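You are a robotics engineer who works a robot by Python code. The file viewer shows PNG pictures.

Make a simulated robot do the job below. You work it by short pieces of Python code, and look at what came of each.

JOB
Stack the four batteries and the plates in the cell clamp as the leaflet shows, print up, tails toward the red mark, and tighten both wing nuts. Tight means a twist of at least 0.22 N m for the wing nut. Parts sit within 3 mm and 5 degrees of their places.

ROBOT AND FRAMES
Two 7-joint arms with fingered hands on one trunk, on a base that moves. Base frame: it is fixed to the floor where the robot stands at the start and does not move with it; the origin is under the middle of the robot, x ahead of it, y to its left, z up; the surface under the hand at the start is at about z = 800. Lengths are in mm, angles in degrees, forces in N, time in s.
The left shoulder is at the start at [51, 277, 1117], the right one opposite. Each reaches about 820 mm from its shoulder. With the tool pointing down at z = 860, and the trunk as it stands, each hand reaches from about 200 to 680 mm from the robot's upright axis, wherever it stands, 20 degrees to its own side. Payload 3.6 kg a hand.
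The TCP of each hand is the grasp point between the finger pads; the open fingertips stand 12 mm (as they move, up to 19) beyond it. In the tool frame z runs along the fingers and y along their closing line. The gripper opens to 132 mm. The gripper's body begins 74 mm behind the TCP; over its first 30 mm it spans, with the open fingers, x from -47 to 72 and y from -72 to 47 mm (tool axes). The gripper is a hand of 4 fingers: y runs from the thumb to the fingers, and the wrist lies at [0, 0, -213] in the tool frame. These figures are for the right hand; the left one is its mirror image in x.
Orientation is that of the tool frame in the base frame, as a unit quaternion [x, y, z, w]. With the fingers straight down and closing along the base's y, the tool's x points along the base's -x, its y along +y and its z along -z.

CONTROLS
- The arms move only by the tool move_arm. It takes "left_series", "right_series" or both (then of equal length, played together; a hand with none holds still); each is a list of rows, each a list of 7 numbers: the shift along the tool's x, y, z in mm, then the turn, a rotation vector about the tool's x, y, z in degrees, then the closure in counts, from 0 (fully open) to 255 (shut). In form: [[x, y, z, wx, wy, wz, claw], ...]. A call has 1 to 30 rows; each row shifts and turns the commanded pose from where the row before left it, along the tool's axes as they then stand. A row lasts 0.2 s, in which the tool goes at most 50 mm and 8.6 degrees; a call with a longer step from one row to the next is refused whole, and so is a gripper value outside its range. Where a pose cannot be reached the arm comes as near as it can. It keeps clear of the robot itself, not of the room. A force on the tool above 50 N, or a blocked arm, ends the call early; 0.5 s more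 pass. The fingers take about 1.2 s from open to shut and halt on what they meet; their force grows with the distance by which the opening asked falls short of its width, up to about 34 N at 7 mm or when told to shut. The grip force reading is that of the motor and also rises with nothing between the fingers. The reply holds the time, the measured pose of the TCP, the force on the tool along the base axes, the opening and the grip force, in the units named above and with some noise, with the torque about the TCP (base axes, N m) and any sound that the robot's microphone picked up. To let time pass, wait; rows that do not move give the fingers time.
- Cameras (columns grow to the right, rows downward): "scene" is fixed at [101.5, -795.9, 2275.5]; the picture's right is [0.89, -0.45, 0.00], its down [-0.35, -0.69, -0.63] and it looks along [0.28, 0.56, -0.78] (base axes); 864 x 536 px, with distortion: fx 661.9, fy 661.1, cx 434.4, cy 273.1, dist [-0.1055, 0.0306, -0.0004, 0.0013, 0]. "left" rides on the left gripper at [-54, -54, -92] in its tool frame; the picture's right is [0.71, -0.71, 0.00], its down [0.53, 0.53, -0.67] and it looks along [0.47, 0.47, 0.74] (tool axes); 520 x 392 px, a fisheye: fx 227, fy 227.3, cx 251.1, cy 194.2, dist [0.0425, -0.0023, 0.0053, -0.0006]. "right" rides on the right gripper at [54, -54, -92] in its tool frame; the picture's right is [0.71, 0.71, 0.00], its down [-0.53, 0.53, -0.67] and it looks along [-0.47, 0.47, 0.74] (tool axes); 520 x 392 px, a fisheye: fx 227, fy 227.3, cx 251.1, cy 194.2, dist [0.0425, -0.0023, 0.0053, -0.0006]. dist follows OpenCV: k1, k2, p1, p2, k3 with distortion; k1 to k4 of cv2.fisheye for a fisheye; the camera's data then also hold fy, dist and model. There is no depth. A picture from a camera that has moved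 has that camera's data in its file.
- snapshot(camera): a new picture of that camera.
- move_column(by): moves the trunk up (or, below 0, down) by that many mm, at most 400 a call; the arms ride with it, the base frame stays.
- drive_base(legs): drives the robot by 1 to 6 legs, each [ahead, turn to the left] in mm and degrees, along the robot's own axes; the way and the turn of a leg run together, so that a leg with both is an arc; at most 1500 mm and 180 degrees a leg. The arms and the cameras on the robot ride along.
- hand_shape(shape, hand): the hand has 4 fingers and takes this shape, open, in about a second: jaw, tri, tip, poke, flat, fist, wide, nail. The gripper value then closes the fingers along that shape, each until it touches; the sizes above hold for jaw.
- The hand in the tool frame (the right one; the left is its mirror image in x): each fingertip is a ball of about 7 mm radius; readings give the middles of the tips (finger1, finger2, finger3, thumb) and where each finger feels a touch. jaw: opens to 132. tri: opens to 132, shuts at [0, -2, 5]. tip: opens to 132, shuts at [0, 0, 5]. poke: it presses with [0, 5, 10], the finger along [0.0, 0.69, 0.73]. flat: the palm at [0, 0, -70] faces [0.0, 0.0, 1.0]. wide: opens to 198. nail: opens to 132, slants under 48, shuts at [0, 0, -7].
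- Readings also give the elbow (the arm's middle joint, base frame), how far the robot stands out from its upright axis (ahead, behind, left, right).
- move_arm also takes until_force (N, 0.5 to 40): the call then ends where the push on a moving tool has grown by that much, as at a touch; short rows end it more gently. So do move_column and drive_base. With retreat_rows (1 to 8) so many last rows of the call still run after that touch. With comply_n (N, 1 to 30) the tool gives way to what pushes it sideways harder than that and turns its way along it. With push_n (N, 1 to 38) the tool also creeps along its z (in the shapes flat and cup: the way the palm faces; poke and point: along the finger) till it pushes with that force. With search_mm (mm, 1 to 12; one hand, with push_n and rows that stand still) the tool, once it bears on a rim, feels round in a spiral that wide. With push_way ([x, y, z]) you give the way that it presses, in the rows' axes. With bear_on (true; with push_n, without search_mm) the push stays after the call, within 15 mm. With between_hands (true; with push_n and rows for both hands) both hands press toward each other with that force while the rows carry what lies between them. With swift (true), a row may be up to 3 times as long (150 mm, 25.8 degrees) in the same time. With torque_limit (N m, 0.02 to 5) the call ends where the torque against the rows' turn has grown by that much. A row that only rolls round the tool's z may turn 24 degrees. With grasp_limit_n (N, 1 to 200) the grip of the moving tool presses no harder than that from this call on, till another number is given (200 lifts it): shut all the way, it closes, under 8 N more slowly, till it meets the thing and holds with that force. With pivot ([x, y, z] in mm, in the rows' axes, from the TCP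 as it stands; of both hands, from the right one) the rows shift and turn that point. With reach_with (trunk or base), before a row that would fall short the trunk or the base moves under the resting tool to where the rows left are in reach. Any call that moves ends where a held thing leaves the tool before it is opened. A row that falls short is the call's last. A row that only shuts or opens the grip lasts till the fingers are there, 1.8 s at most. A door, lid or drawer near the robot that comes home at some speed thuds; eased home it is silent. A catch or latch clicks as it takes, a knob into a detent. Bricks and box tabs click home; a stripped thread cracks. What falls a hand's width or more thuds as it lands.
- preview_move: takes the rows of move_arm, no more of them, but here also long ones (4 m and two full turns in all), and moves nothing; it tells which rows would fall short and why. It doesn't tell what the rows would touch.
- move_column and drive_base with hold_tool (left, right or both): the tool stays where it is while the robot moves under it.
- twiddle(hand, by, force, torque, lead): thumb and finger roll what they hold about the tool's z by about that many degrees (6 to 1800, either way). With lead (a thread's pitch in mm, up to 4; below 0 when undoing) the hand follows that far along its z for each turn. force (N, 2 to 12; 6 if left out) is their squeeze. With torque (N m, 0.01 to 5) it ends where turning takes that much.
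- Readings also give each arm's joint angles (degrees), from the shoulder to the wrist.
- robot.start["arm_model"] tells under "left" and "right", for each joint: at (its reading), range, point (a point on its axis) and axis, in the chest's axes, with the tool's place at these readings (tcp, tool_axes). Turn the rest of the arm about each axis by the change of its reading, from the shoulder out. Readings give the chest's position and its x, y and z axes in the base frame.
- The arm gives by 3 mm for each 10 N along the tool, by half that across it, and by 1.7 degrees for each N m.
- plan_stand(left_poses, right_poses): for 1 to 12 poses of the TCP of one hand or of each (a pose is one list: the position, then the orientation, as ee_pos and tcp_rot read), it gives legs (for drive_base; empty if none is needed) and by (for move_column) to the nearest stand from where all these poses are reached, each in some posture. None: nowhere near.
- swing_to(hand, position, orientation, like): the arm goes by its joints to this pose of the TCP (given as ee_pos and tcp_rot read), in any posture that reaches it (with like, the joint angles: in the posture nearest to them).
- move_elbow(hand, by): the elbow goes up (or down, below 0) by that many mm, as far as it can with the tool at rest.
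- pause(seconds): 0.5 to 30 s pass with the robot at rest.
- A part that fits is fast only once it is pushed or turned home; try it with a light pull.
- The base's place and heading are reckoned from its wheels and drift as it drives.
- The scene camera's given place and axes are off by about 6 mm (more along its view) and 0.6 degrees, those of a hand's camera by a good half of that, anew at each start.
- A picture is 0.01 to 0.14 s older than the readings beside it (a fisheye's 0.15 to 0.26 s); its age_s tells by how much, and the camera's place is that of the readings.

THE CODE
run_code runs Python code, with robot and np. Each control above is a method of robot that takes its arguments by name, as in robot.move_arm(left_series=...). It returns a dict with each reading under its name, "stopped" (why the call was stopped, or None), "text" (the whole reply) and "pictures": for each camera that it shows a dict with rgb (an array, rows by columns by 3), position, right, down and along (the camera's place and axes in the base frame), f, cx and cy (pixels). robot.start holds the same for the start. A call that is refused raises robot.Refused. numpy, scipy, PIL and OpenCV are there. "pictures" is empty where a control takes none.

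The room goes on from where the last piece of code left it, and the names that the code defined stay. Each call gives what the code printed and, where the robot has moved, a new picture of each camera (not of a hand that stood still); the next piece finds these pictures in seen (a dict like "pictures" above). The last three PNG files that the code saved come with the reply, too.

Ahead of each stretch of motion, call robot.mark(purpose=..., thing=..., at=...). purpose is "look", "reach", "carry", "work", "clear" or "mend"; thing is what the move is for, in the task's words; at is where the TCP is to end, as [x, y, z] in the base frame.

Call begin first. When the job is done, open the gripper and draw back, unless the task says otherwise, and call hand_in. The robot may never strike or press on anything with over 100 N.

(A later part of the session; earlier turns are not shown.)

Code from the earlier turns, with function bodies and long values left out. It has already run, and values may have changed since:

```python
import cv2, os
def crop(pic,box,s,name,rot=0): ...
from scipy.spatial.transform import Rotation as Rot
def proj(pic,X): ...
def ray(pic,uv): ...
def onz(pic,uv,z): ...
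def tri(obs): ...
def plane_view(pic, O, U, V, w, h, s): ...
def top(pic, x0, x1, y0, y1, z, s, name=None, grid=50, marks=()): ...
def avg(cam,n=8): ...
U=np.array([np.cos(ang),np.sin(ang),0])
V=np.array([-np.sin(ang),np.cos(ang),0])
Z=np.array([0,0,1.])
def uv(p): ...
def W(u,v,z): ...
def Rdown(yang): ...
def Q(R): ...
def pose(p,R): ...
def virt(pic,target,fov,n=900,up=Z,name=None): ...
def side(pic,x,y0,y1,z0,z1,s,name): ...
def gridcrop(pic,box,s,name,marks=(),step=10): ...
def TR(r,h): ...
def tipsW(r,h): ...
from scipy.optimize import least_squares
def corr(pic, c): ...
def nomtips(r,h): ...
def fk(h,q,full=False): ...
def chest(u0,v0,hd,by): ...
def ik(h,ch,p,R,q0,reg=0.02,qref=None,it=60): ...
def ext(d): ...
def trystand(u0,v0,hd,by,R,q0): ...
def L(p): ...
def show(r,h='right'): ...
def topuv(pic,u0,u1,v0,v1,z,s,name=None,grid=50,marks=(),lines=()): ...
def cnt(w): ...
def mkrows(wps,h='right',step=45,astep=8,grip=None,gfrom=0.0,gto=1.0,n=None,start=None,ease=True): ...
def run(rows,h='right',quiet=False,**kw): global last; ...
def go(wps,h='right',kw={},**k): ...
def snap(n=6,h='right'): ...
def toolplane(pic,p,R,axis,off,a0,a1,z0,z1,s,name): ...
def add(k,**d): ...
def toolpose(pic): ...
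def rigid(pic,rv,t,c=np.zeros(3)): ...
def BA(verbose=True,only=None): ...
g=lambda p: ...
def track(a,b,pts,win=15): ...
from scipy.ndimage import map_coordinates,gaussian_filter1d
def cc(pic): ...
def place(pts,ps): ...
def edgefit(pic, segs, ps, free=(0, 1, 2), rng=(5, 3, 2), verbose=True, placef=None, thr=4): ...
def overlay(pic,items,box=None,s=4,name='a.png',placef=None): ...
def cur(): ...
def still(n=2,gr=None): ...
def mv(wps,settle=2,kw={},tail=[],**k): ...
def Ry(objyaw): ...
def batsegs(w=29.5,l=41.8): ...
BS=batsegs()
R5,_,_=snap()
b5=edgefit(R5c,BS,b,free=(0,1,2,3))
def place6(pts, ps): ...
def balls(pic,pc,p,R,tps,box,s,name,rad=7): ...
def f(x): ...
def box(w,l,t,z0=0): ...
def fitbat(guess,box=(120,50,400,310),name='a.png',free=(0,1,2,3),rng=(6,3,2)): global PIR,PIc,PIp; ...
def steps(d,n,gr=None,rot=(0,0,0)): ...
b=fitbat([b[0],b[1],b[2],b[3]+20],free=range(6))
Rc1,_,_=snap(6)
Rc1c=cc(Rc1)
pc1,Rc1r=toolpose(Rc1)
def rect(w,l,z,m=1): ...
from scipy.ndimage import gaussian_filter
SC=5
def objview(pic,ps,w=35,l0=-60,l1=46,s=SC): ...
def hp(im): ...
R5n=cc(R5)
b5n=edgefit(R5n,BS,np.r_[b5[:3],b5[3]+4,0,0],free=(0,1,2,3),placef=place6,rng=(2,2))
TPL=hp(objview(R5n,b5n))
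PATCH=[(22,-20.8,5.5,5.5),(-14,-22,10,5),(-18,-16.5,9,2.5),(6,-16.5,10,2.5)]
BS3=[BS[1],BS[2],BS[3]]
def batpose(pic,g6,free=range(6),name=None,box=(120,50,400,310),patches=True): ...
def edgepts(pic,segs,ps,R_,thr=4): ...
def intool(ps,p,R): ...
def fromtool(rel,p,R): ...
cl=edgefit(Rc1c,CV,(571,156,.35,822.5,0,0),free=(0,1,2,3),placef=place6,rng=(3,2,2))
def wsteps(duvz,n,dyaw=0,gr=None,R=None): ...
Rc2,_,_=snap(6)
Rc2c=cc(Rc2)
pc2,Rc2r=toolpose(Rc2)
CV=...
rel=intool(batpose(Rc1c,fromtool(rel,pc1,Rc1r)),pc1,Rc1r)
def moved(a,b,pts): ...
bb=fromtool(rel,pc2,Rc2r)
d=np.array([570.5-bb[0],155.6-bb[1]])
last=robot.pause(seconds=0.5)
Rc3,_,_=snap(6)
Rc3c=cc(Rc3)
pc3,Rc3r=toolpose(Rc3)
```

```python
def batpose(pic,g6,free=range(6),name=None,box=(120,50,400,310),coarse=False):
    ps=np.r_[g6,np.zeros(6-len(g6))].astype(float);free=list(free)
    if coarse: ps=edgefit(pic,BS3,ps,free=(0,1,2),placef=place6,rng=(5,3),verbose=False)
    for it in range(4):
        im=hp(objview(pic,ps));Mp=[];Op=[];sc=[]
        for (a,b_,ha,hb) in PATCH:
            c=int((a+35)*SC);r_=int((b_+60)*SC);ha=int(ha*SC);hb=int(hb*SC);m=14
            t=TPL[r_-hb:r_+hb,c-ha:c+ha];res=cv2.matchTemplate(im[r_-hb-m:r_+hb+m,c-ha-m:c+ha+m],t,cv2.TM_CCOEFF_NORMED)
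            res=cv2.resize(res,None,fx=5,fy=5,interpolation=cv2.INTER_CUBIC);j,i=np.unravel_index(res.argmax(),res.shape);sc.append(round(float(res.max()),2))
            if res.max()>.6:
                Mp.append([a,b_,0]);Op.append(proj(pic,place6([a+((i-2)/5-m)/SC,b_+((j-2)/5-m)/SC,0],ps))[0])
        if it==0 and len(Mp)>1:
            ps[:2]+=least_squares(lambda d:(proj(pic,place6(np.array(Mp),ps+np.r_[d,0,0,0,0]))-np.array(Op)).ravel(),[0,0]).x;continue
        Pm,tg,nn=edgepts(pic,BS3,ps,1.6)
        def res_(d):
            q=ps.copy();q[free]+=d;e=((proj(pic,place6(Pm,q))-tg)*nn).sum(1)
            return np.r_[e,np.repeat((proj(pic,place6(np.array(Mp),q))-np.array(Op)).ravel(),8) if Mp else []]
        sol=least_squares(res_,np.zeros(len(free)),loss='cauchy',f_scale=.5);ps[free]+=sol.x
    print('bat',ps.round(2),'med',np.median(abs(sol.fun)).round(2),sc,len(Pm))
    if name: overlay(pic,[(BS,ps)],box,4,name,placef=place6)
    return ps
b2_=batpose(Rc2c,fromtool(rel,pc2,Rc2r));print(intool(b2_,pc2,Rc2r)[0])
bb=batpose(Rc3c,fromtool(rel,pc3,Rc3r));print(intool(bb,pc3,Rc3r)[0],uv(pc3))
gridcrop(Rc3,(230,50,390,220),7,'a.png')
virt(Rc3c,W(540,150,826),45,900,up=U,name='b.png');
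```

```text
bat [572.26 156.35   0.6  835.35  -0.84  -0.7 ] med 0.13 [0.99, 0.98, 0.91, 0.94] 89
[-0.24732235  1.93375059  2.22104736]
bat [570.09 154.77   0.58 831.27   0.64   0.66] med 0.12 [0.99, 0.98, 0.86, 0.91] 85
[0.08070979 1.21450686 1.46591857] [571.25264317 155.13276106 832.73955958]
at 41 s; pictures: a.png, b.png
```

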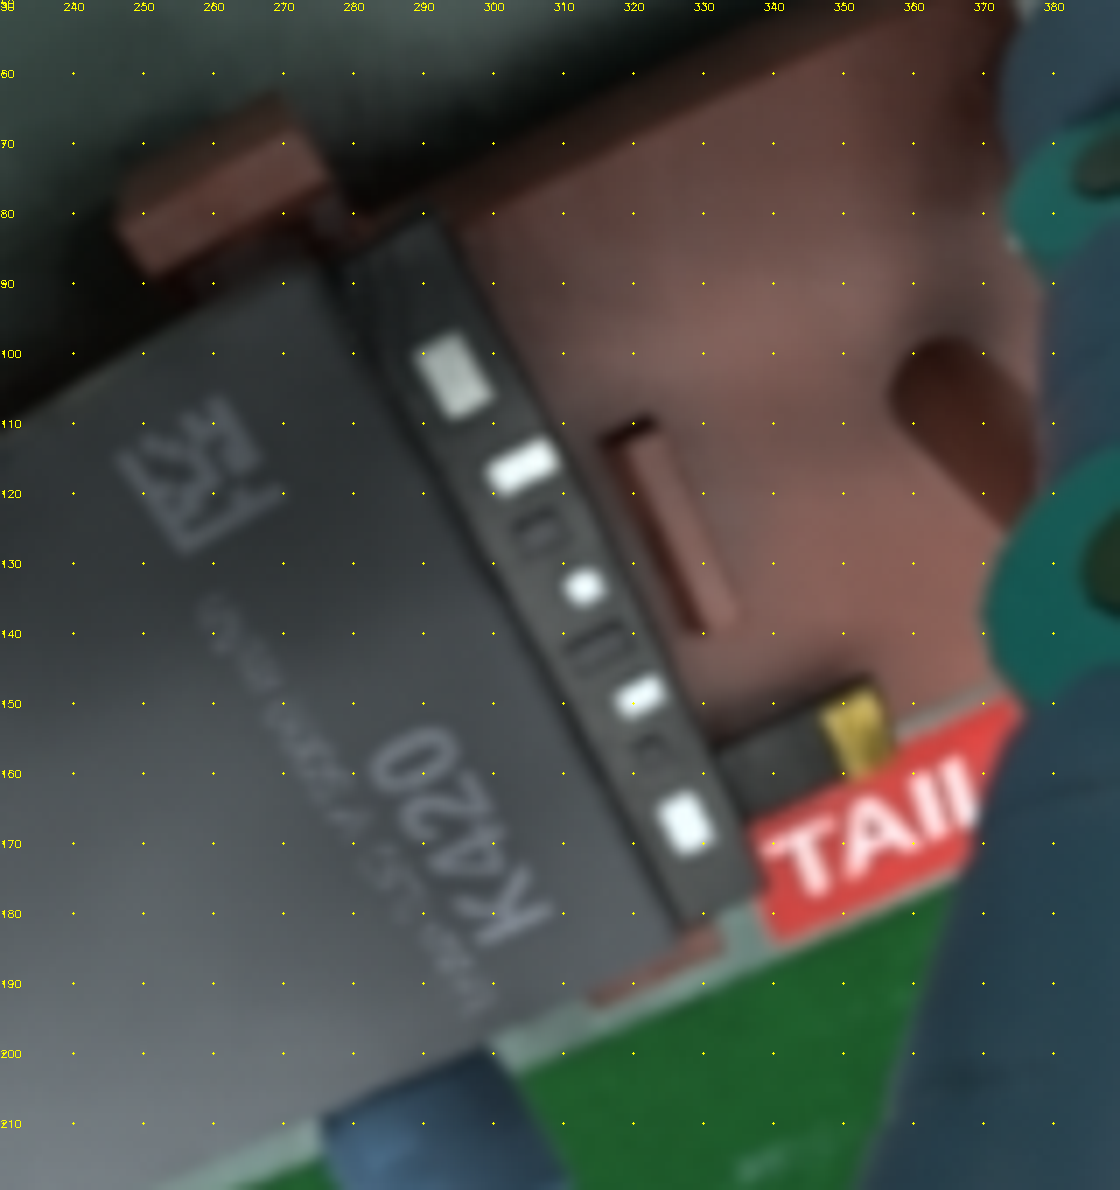

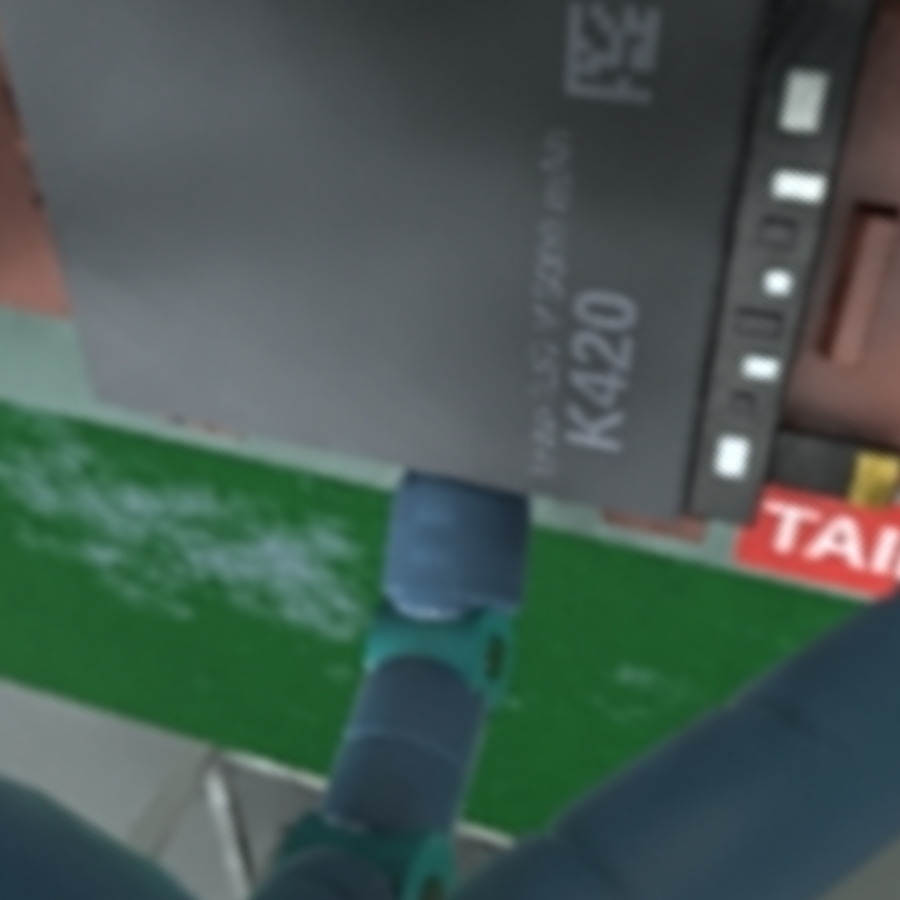

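```python
run(wsteps([1.0,0.3,0],1)+wsteps([0,0,-2],2)+still(3))
def lookbat():
    global PIc,PIp,PIR,rel,bb
    pic,_,_=snap(6);PIc=cc(pic);PIp,PIR=toolpose(pic)
    bb=batpose(PIc,fromtool(rel,PIp,PIR));rel=intool(bb,PIp,PIR);print('rel',rel[0].round(2),'tcp',uv(PIp).round(1))
lookbat()
topuv(PIc,510,640,50,230,826,7,'b.png',grid=10,marks=[cl[:2]]);
```

```text
t 42.6 stop: None | uvz [571.7 156.4 831.9] yaw 212.51 zax [ 0.003 -0.006 -1.   ] F [ 0.8 -0.8  2.6] M [ 0.    0.01 -0.05] w 57.5 gf 3.9
   q [57.3, 34.7, -94.5, 97.8, 58.7, -64.2, -64.2] elbow [ 710.  -55. 1189.] tips [[83.4, 0.2, 0.5], [0.7, 36.4, 5.1], [-83.1, 0.0, 1.0], [0.0, -34.9, 4.7]] {'right_touch': [None, [1.6, 30.9, 4.5], None, [-1.2, -31.4, 5.3]]}
   >> ["right joints allow a turn about the tool's z of: [300.0, -140.0]"]
bat [571.48 155.31   0.48 829.54   1.57   0.23] med 0.12 [0.99, 0.98, 0.9, 0.92] 85
rel [0.46 1.61 0.6 ] tcp [572.9 156.1 830.1]
at 43 s; pictures: scene, b.png
```

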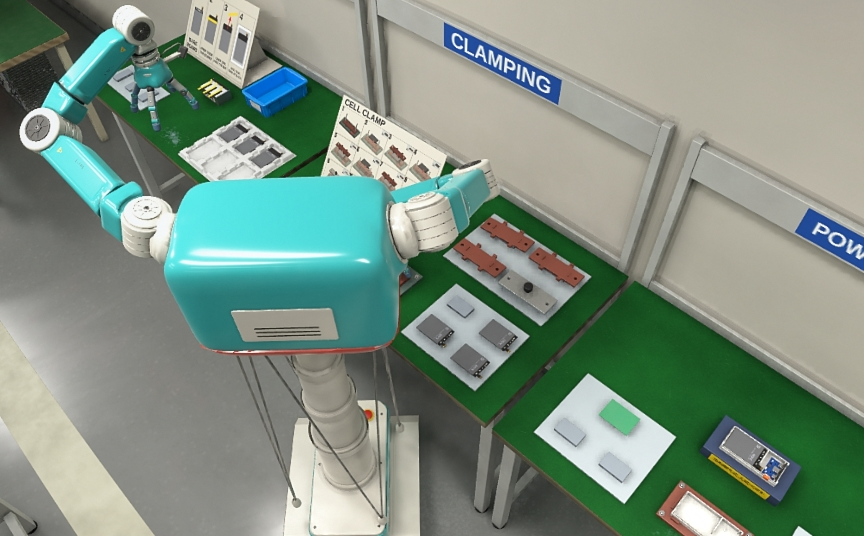

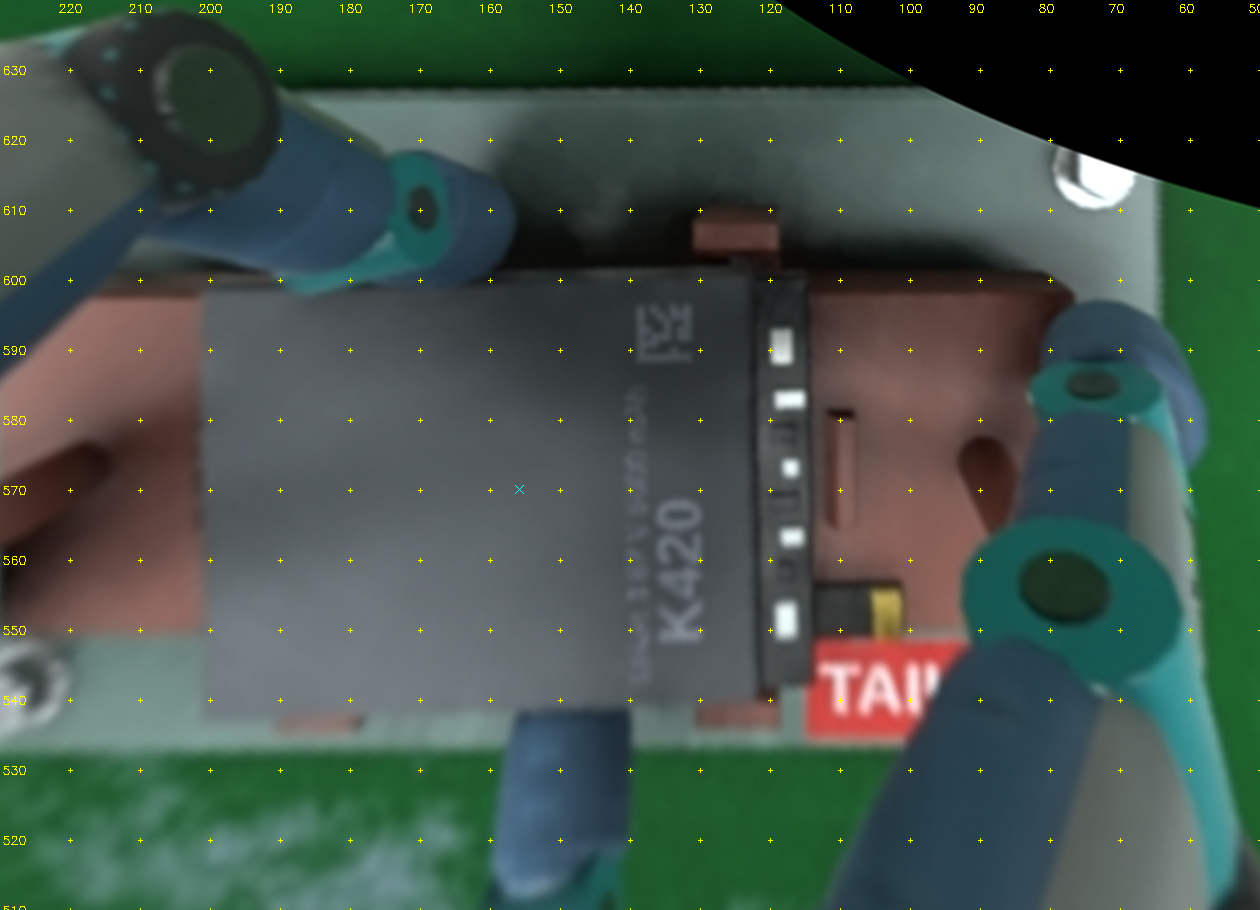

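```python
robot.mark(purpose='carry',thing='first battery',at=L(W(572,154.8,829.5)))
run(wsteps([0.3,-0.6,1.2],1)+wsteps([0.3,-0.8,0],1)+wsteps([0,0,-1.6],2)+still(3))
lookbat()
topuv(PIc,510,640,50,230,826,7,'b.png',grid=10,marks=[cl[:2]]);
```

```text
t 44.1 stop: None | uvz [573.2 155.8 832. ] yaw 212.51 zax [ 0.003 -0.006 -1.   ] F [0.3 0.1 0. ] M [-0.02  0.02 -0.02] w 57.5 gf 3.7
   q [57.2, 35.0, -94.5, 98.2, 58.5, -64.2, -64.1] elbow [ 712.  -55. 1188.] tips [[83.4, 0.2, 0.5], [0.7, 36.4, 5.1], [-83.1, 0.0, 1.0], [0.0, -34.9, 4.7]] {'right_touch': [None, [0.9, 31.6, 5.6], None, [-1.1, -31.3, 4.8]]}
   >> ["right joints allow a turn about the tool's z of: [300.0, -140.0]"]
bat [571.87 152.45   0.65 830.98  -0.11  -1.83] med 0.19 [0.98, 0.97, 0.88, 0.92] 75
rel [ 0.68  0.77 -0.11] tcp [572.5 153.3 830.9]
at 44 s; pictures: scene, b.png
```

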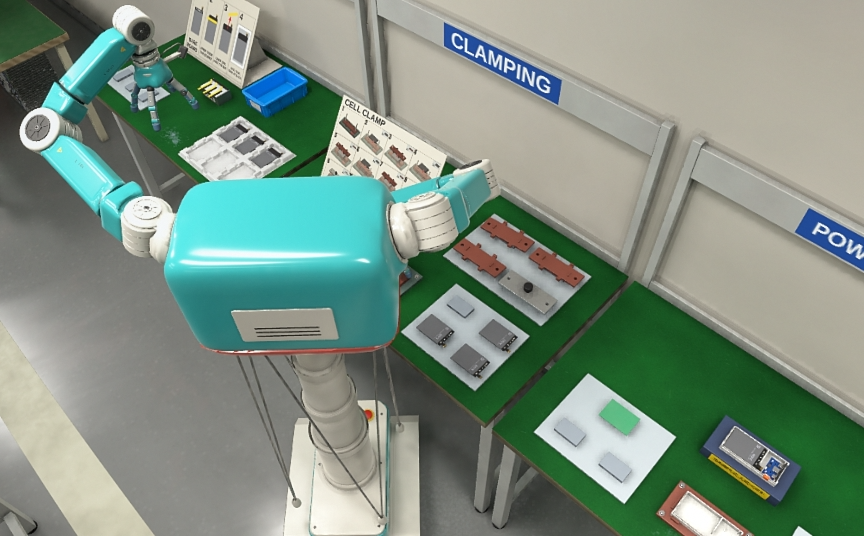

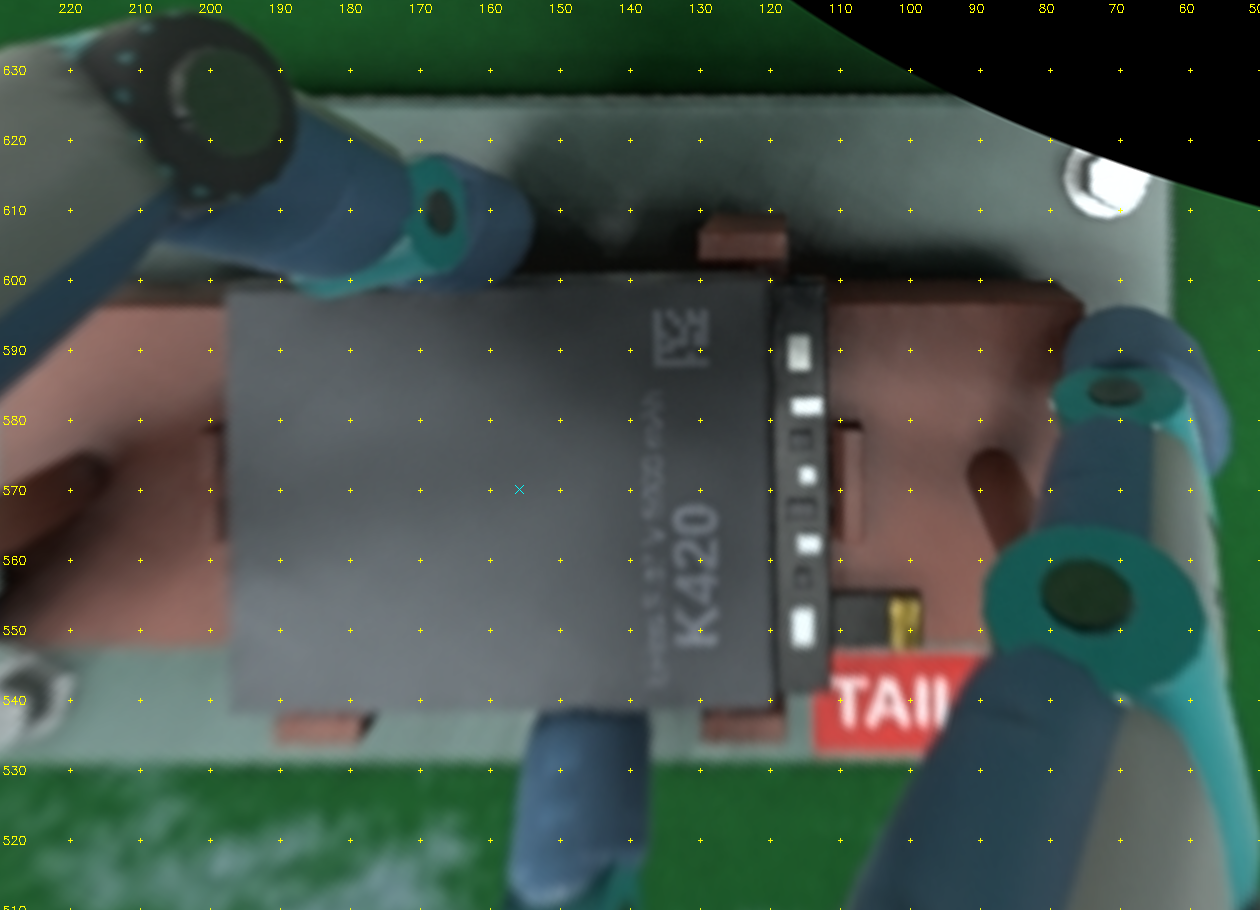

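```python
run(wsteps([-0.5,0.4,-1.3],2)+still(3))
lookbat()
topuv(PIc,510,640,50,230,826,7,'b.png',grid=10,marks=[cl[:2]]);
```

```text
t 45.2 stop: None | uvz [572.4 155.4 829.7] yaw 212.51 zax [ 0.003 -0.006 -1.   ] F [-0.4  0.4  0.6] M [ 0.03 -0.02 -0.03] w 57.5 gf 3.8
   q [57.2, 34.9, -94.5, 98.0, 58.5, -64.1, -64.1] elbow [ 709.  -54. 1188.] tips [[83.4, 0.2, 0.5], [0.7, 36.4, 5.1], [-83.1, 0.0, 1.0], [0.0, -34.9, 4.7]] {'right_touch': [None, [0.8, 31.5, 5.1], None, [-1.6, -31.4, 4.7]]}
   >> ["right joints allow a turn about the tool's z of: [300.0, -140.0]"]
bat [569.9  155.48   0.64 829.06  -0.2   -0.18] med 0.15 [0.99, 0.98, 0.9, 0.92] 89
rel [0.08 1.52 0.93] tcp [571.4 155.9 830. ]
at 45 s; pictures: scene, b.png
```

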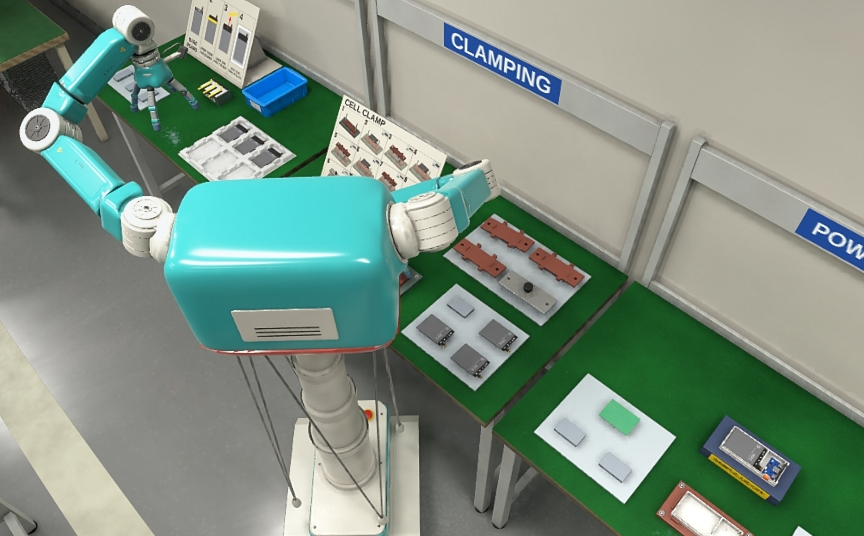

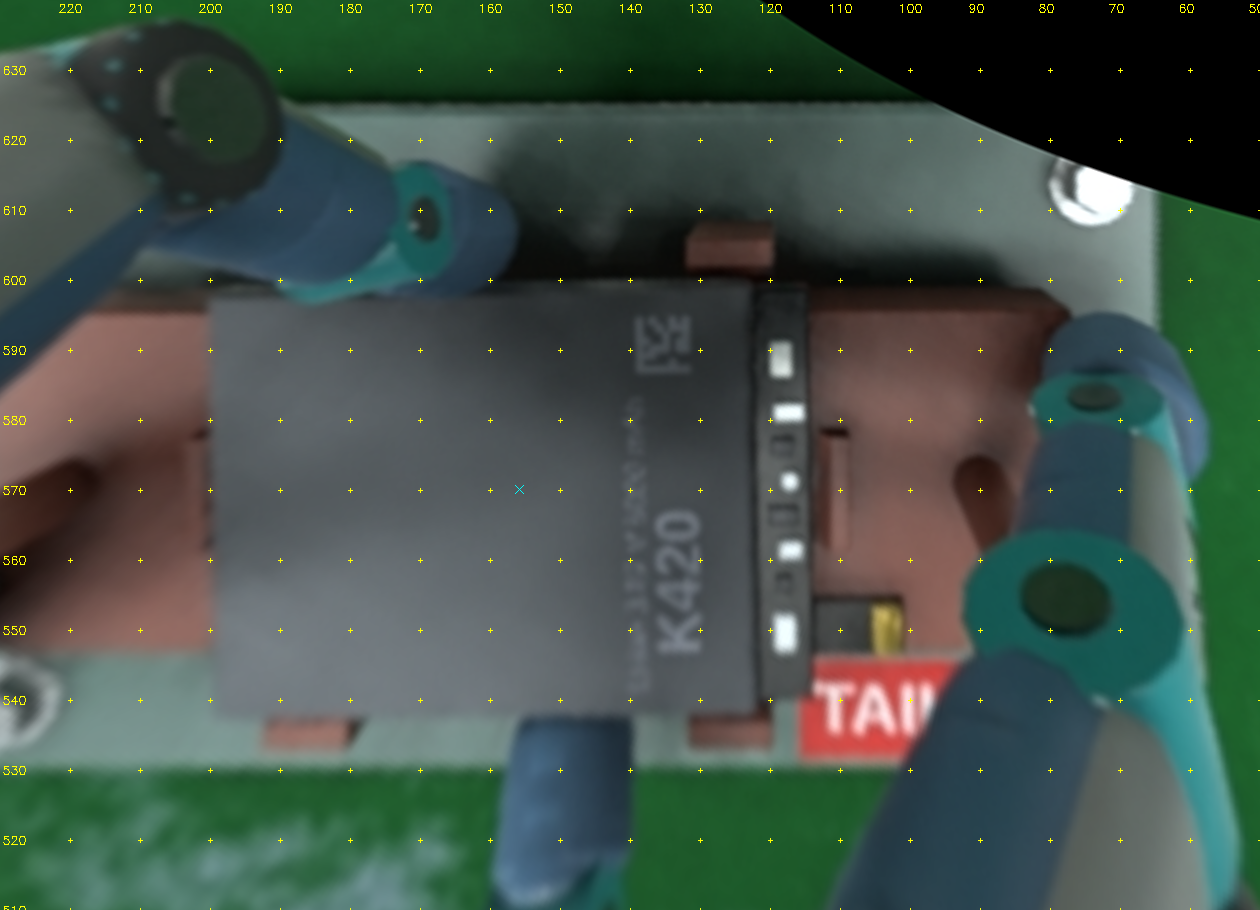

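```python
robot.mark(purpose='clear',thing='first battery',at=L(W(571,156,912)))
run(still(2,cnt(72))+wsteps([0,0,14],1,gr=cnt(72))+wsteps([0,0,58],2,gr=cnt(72))+wsteps([0,0,10],1,gr=cnt(72))+still(2,cnt(72)))
K1,_,_=snap(6);K1c=cc(K1)
topuv(K1c,510,640,50,260,826,6,'a.png',grid=10,marks=[cl[:2]]);
YO=-14
rows=mkrows([(W(680,60,925),None),(W(783,-18,880),Ry(0))],start=cur(),grip=cnt(70))
print(robot.preview_move(right_series=rows)['text'])
```

```text
t 48.1 stop: None | uvz [572.8 154.5 910.6] yaw 212.51 zax [ 0.003 -0.006 -1.   ] F [ 1.2  0.1 -0.1] M [-0.01 -0.04  0.01] w 71.3 gf 0.1
   q [63.7, 40.9, -90.4, 110.2, 64.5, -71.2, -60.9] elbow [ 733.  -61. 1234.] tips [[92.1, -0.1, -6.0], [-0.7, 42.1, 5.3], [-92.7, -0.1, -7.4], [0.7, -43.1, 5.3]] {}
   >> ["right joints allow a turn about the tool's z of: [270.0, -120.0]"]
every row is in reach
right fingertips at the last pose, as now bent (base frame): [[751.0, 151.0, 888.0], [701.0, 240.0, 877.0], [734.0, 337.0, 889.0], [786.0, 248.0, 877.0]]
at 48 s; pictures: scene, right, a.png
```

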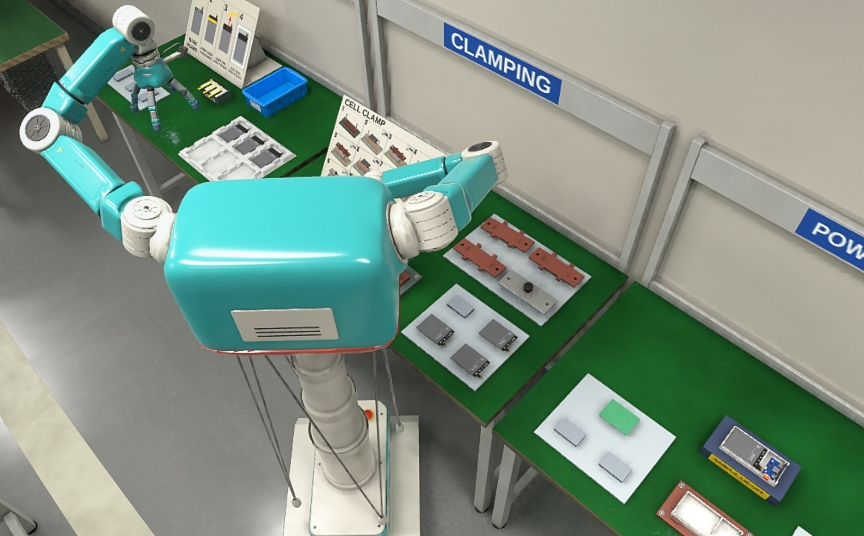

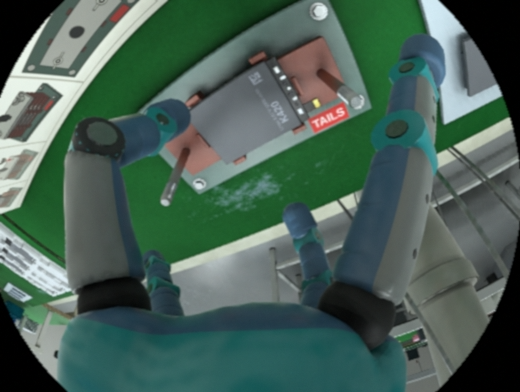

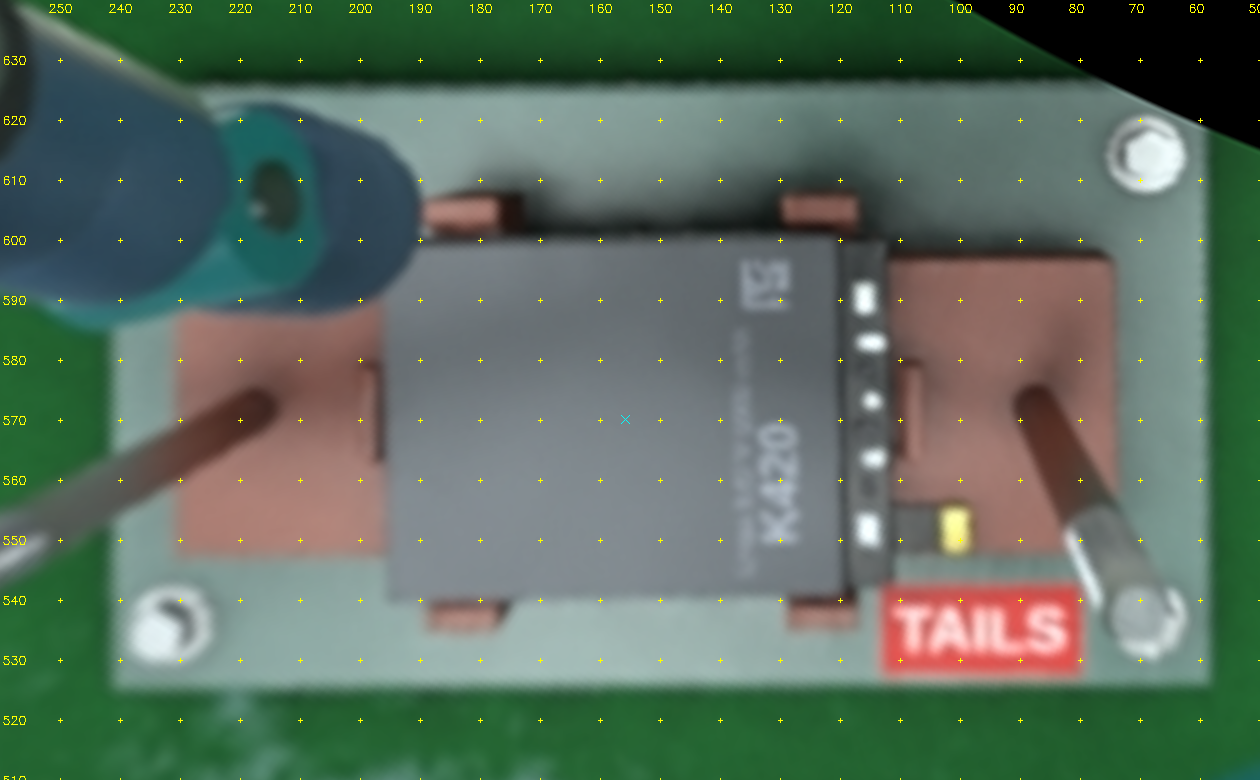

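```python
robot.mark(purpose='reach',thing='first plate',at=L(W(783,-18,826)))
mv([(W(670,40,922),None),(W(775,-15,895),Ry(0)),(W(783,-18,865),None)],grip=cnt(70))
K2,_,_=snap(6);K2c=cc(K2);pk2,K2r=toolpose(K2)
topuv(K2c,730,840,-120,90,822,6.5,'a.png',grid=10)
gridcrop(K2,(0,120,200,330),5,'b.png')
```

```text
t 50.5 stop: None | uvz [782.1 -16.9 866.7] yaw 185.59 zax [-0.002  0.004 -1.   ] F [-1.   0.1 -0.2] M [ 0.01  0.02 -0.01] w 70.3 gf 0.0
   q [52.5, 72.0, -92.2, 99.0, 74.9, -49.2, -76.7] elbow [ 751. -229. 1275.] tips [[92.2, -0.3, -6.9], [-0.7, 42.1, 5.3], [-92.7, -0.1, -7.4], [-0.1, -42.2, 5.1]] {}
   >> ["right joints allow a turn about the tool's z of: [250.0, -100.0]"]
   cam-derived [781.7 -17.4 867. ] 185.47
at 50 s; pictures: scene, right, a.png, b.png
```

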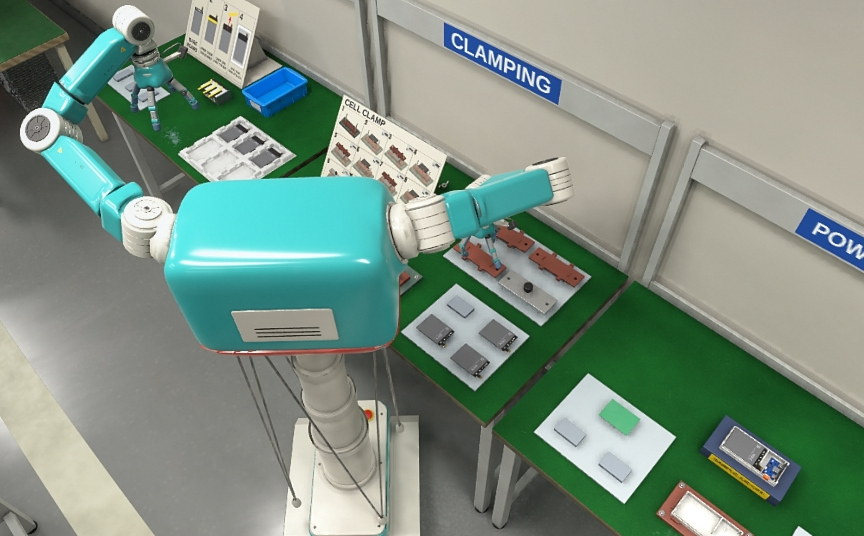

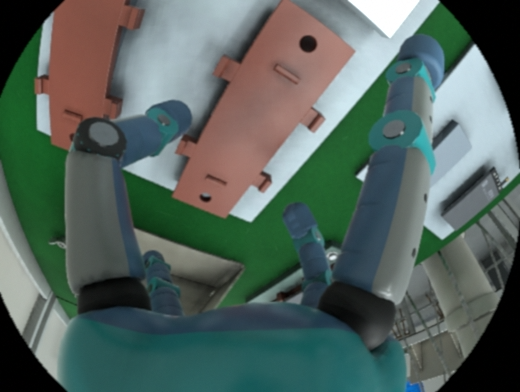

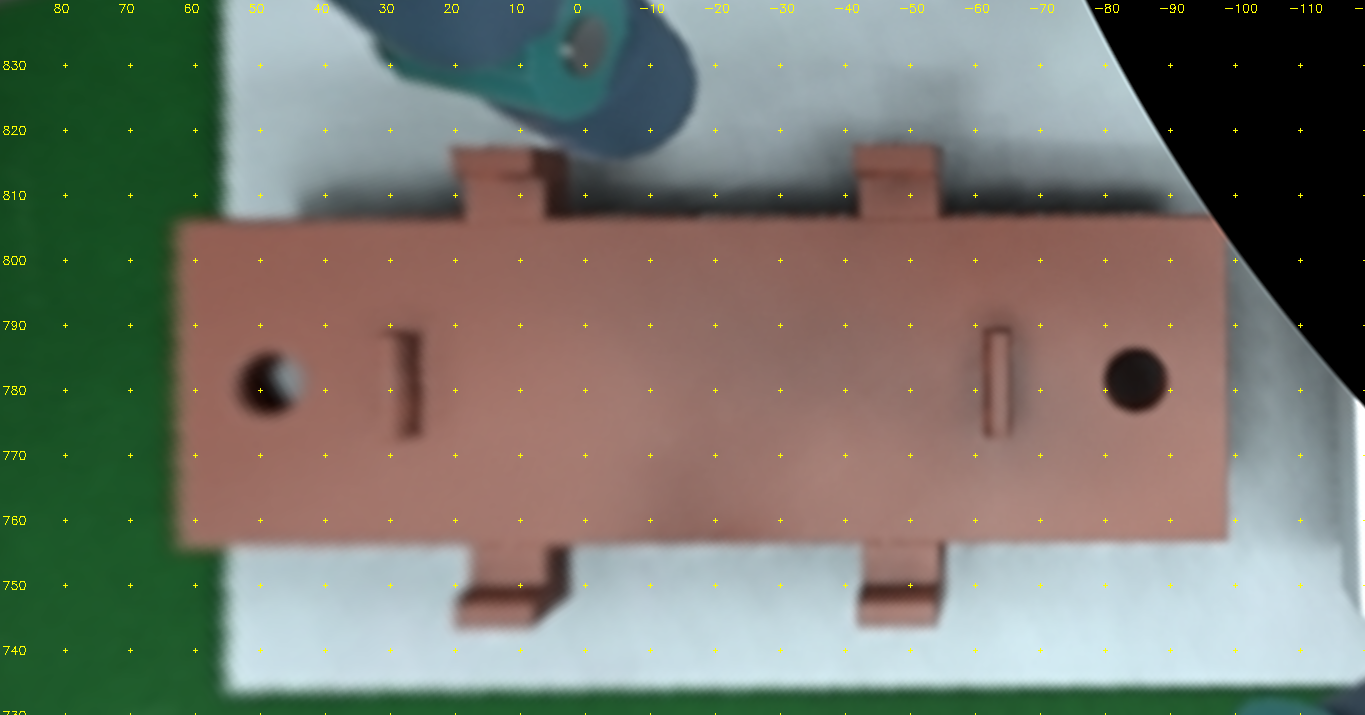

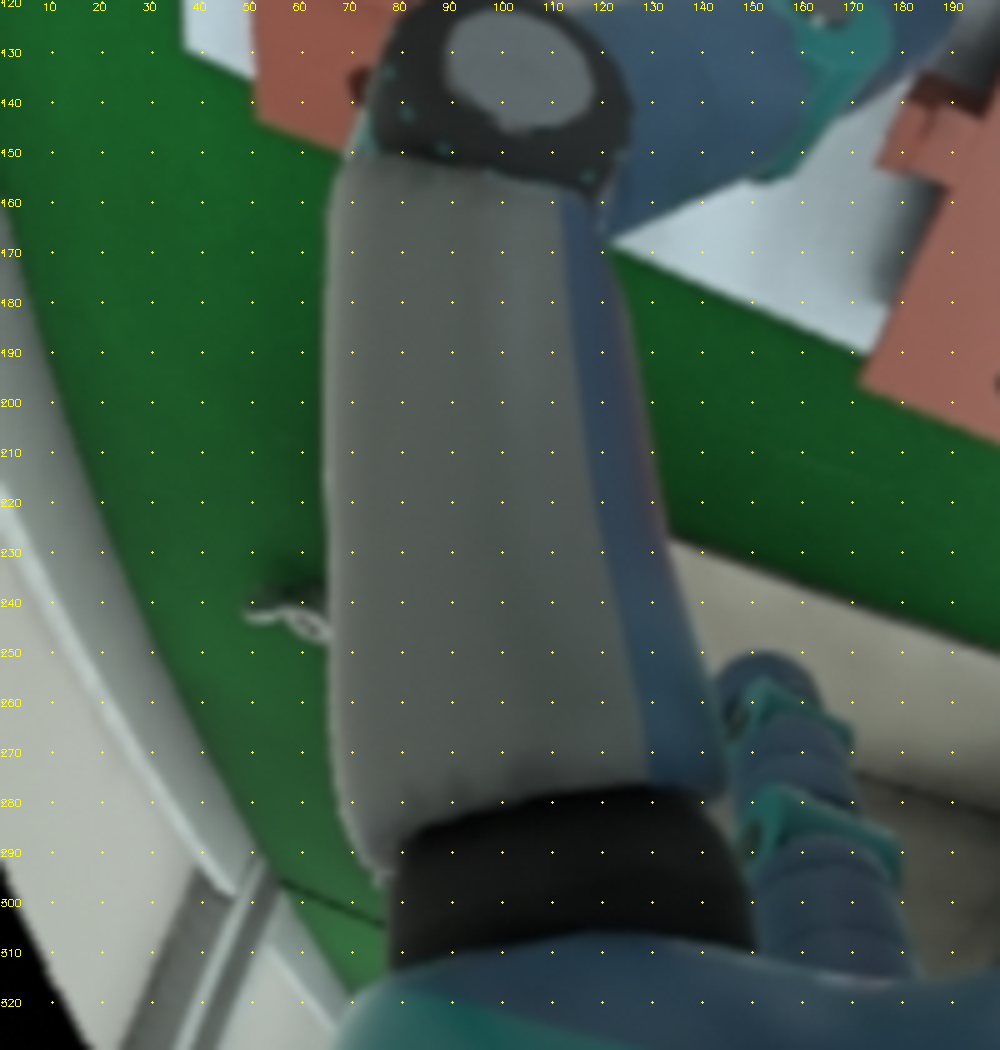

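```python
def circ(cx,cy,r,z=0,a0=0,a1=360,n=10):
    a=np.radians(np.linspace(a0,a1,n+1));P_=np.c_[cx+r*np.cos(a),cy+r*np.sin(a),0*a+z]
    return [(tuple(P_[i]),tuple(P_[i+1])) for i in range(n)]
PW,PL,PH=25.1,80.4,66.3
PS=[((s*PW,a,0),(s*PW,b_,0)) for s in(1,-1) for a,b_ in((-78,-39),(-21,21),(39,78))]+[((-23,PL,0),(23,PL,0)),((-23,-PL,0),(23,-PL,0))]
PHo=circ(0,-PH,4.8)+circ(0,PH,4.8,a0=20,a1=160,n=4)
def fitplate(guess,free=(0,1,2,3),name='a.png',rng=(6,3),segs=None,box=(120,0,400,260),pic=None):
    global PIc,PIp,PIR
    if pic is None: pic,_,_=snap(4)
    PIc=cc(pic);PIp,PIR=toolpose(pic);segs=segs or PS
    g6=np.r_[guess,np.zeros(6-len(guess))]
    b=edgefit(PIc,segs,g6,free=(0,1,2),placef=place6,rng=rng,verbose=False)
    b=edgefit(PIc,segs+PHo,b,free=free,placef=place6,rng=(3,2,1.6))
    if name: overlay(PIc,[(segs+PHo,b)],box,4,name,placef=place6)
    print('in tool',((place6([0,0,0],b)[0]-PIp)@PIR).round(2),'rel yaw',round(np.degrees(np.arctan2(PIR[1,1],PIR[0,1]))%360-199.4-b[2],2))
    return b
pp=fitplate([781.5,-18,.3,822.5],pic=K2)
def approach(b,want,n=2,yo=None,settle=2,gr=None):
    # bring the object's model origin to tool coordinates 'want'
    Rt=Rdown(199.4+b[2]+(YO if yo is None else yo));tgt=place6([0,0,0],b)[0]-Rt@np.array(want)
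    mid=tgt+[0,0,min(12,(PIp[2]-tgt[2])/2)]
    rows=mkrows([(mid,Rt),(tgt,Rt)],start=(PIp,PIR),step=20,grip=gr)
    return run(rows+still(settle,rows[-1][6]))
approach(pp,[0,1.0,2.0])
pp=fitplate(pp,name='b.png',box=(100,0,440,300))
```

```text
fit [781.54 -18.04   0.3  822.49   0.     0.  ] n 189 / 192 med 0.2 [0.1, 0.1, 0.4, -0.0, -0.1, -0.2, 0.1, 0.1, 0.1, 0.3, 0.2, -0.1, -0.5, -0.9, -1.0, -0.9, -0.6, -0.3, 0.4, 0.4, 0.2, -0.0]
in tool [ 0.66 -0.14 44.5 ] rel yaw -14.23
t 51.7 stop: None | uvz [781.8 -16.7 823.9] yaw 185.59 zax [-0.002  0.004 -1.   ] F [-0.5  0.4 -0.4] M [-0.   -0.03  0.01] w 70.3 gf 0.0
   q [48.9, 66.8, -92.7, 92.0, 73.3, -45.7, -77.8] elbow [ 747. -217. 1245.] tips [[92.2, -0.3, -6.9], [-0.7, 42.1, 5.3], [-92.7, -0.1, -7.4], [-0.1, -42.2, 5.1]] {}
   >> ["right joints allow a turn about the tool's z of: [260.0, -100.0]"]
fit [782.81 -18.05   0.26 821.08   0.     0.  ] n 176 / 192 med 0.21 [-0.2, -0.5, 0.1, 0.2, 0.2, -0.0, -0.1, 0.2, 0.7, 0.9, 0.1, -0.8, -1.4, -1.5, None, -1.4, -0.5, 0.3, 0.8, 0.7, 0.4, 0.1]
in tool [-0.2  -0.86  1.15] rel yaw -14.16
at 52 s; pictures: scene, right, a.png, b.png
```

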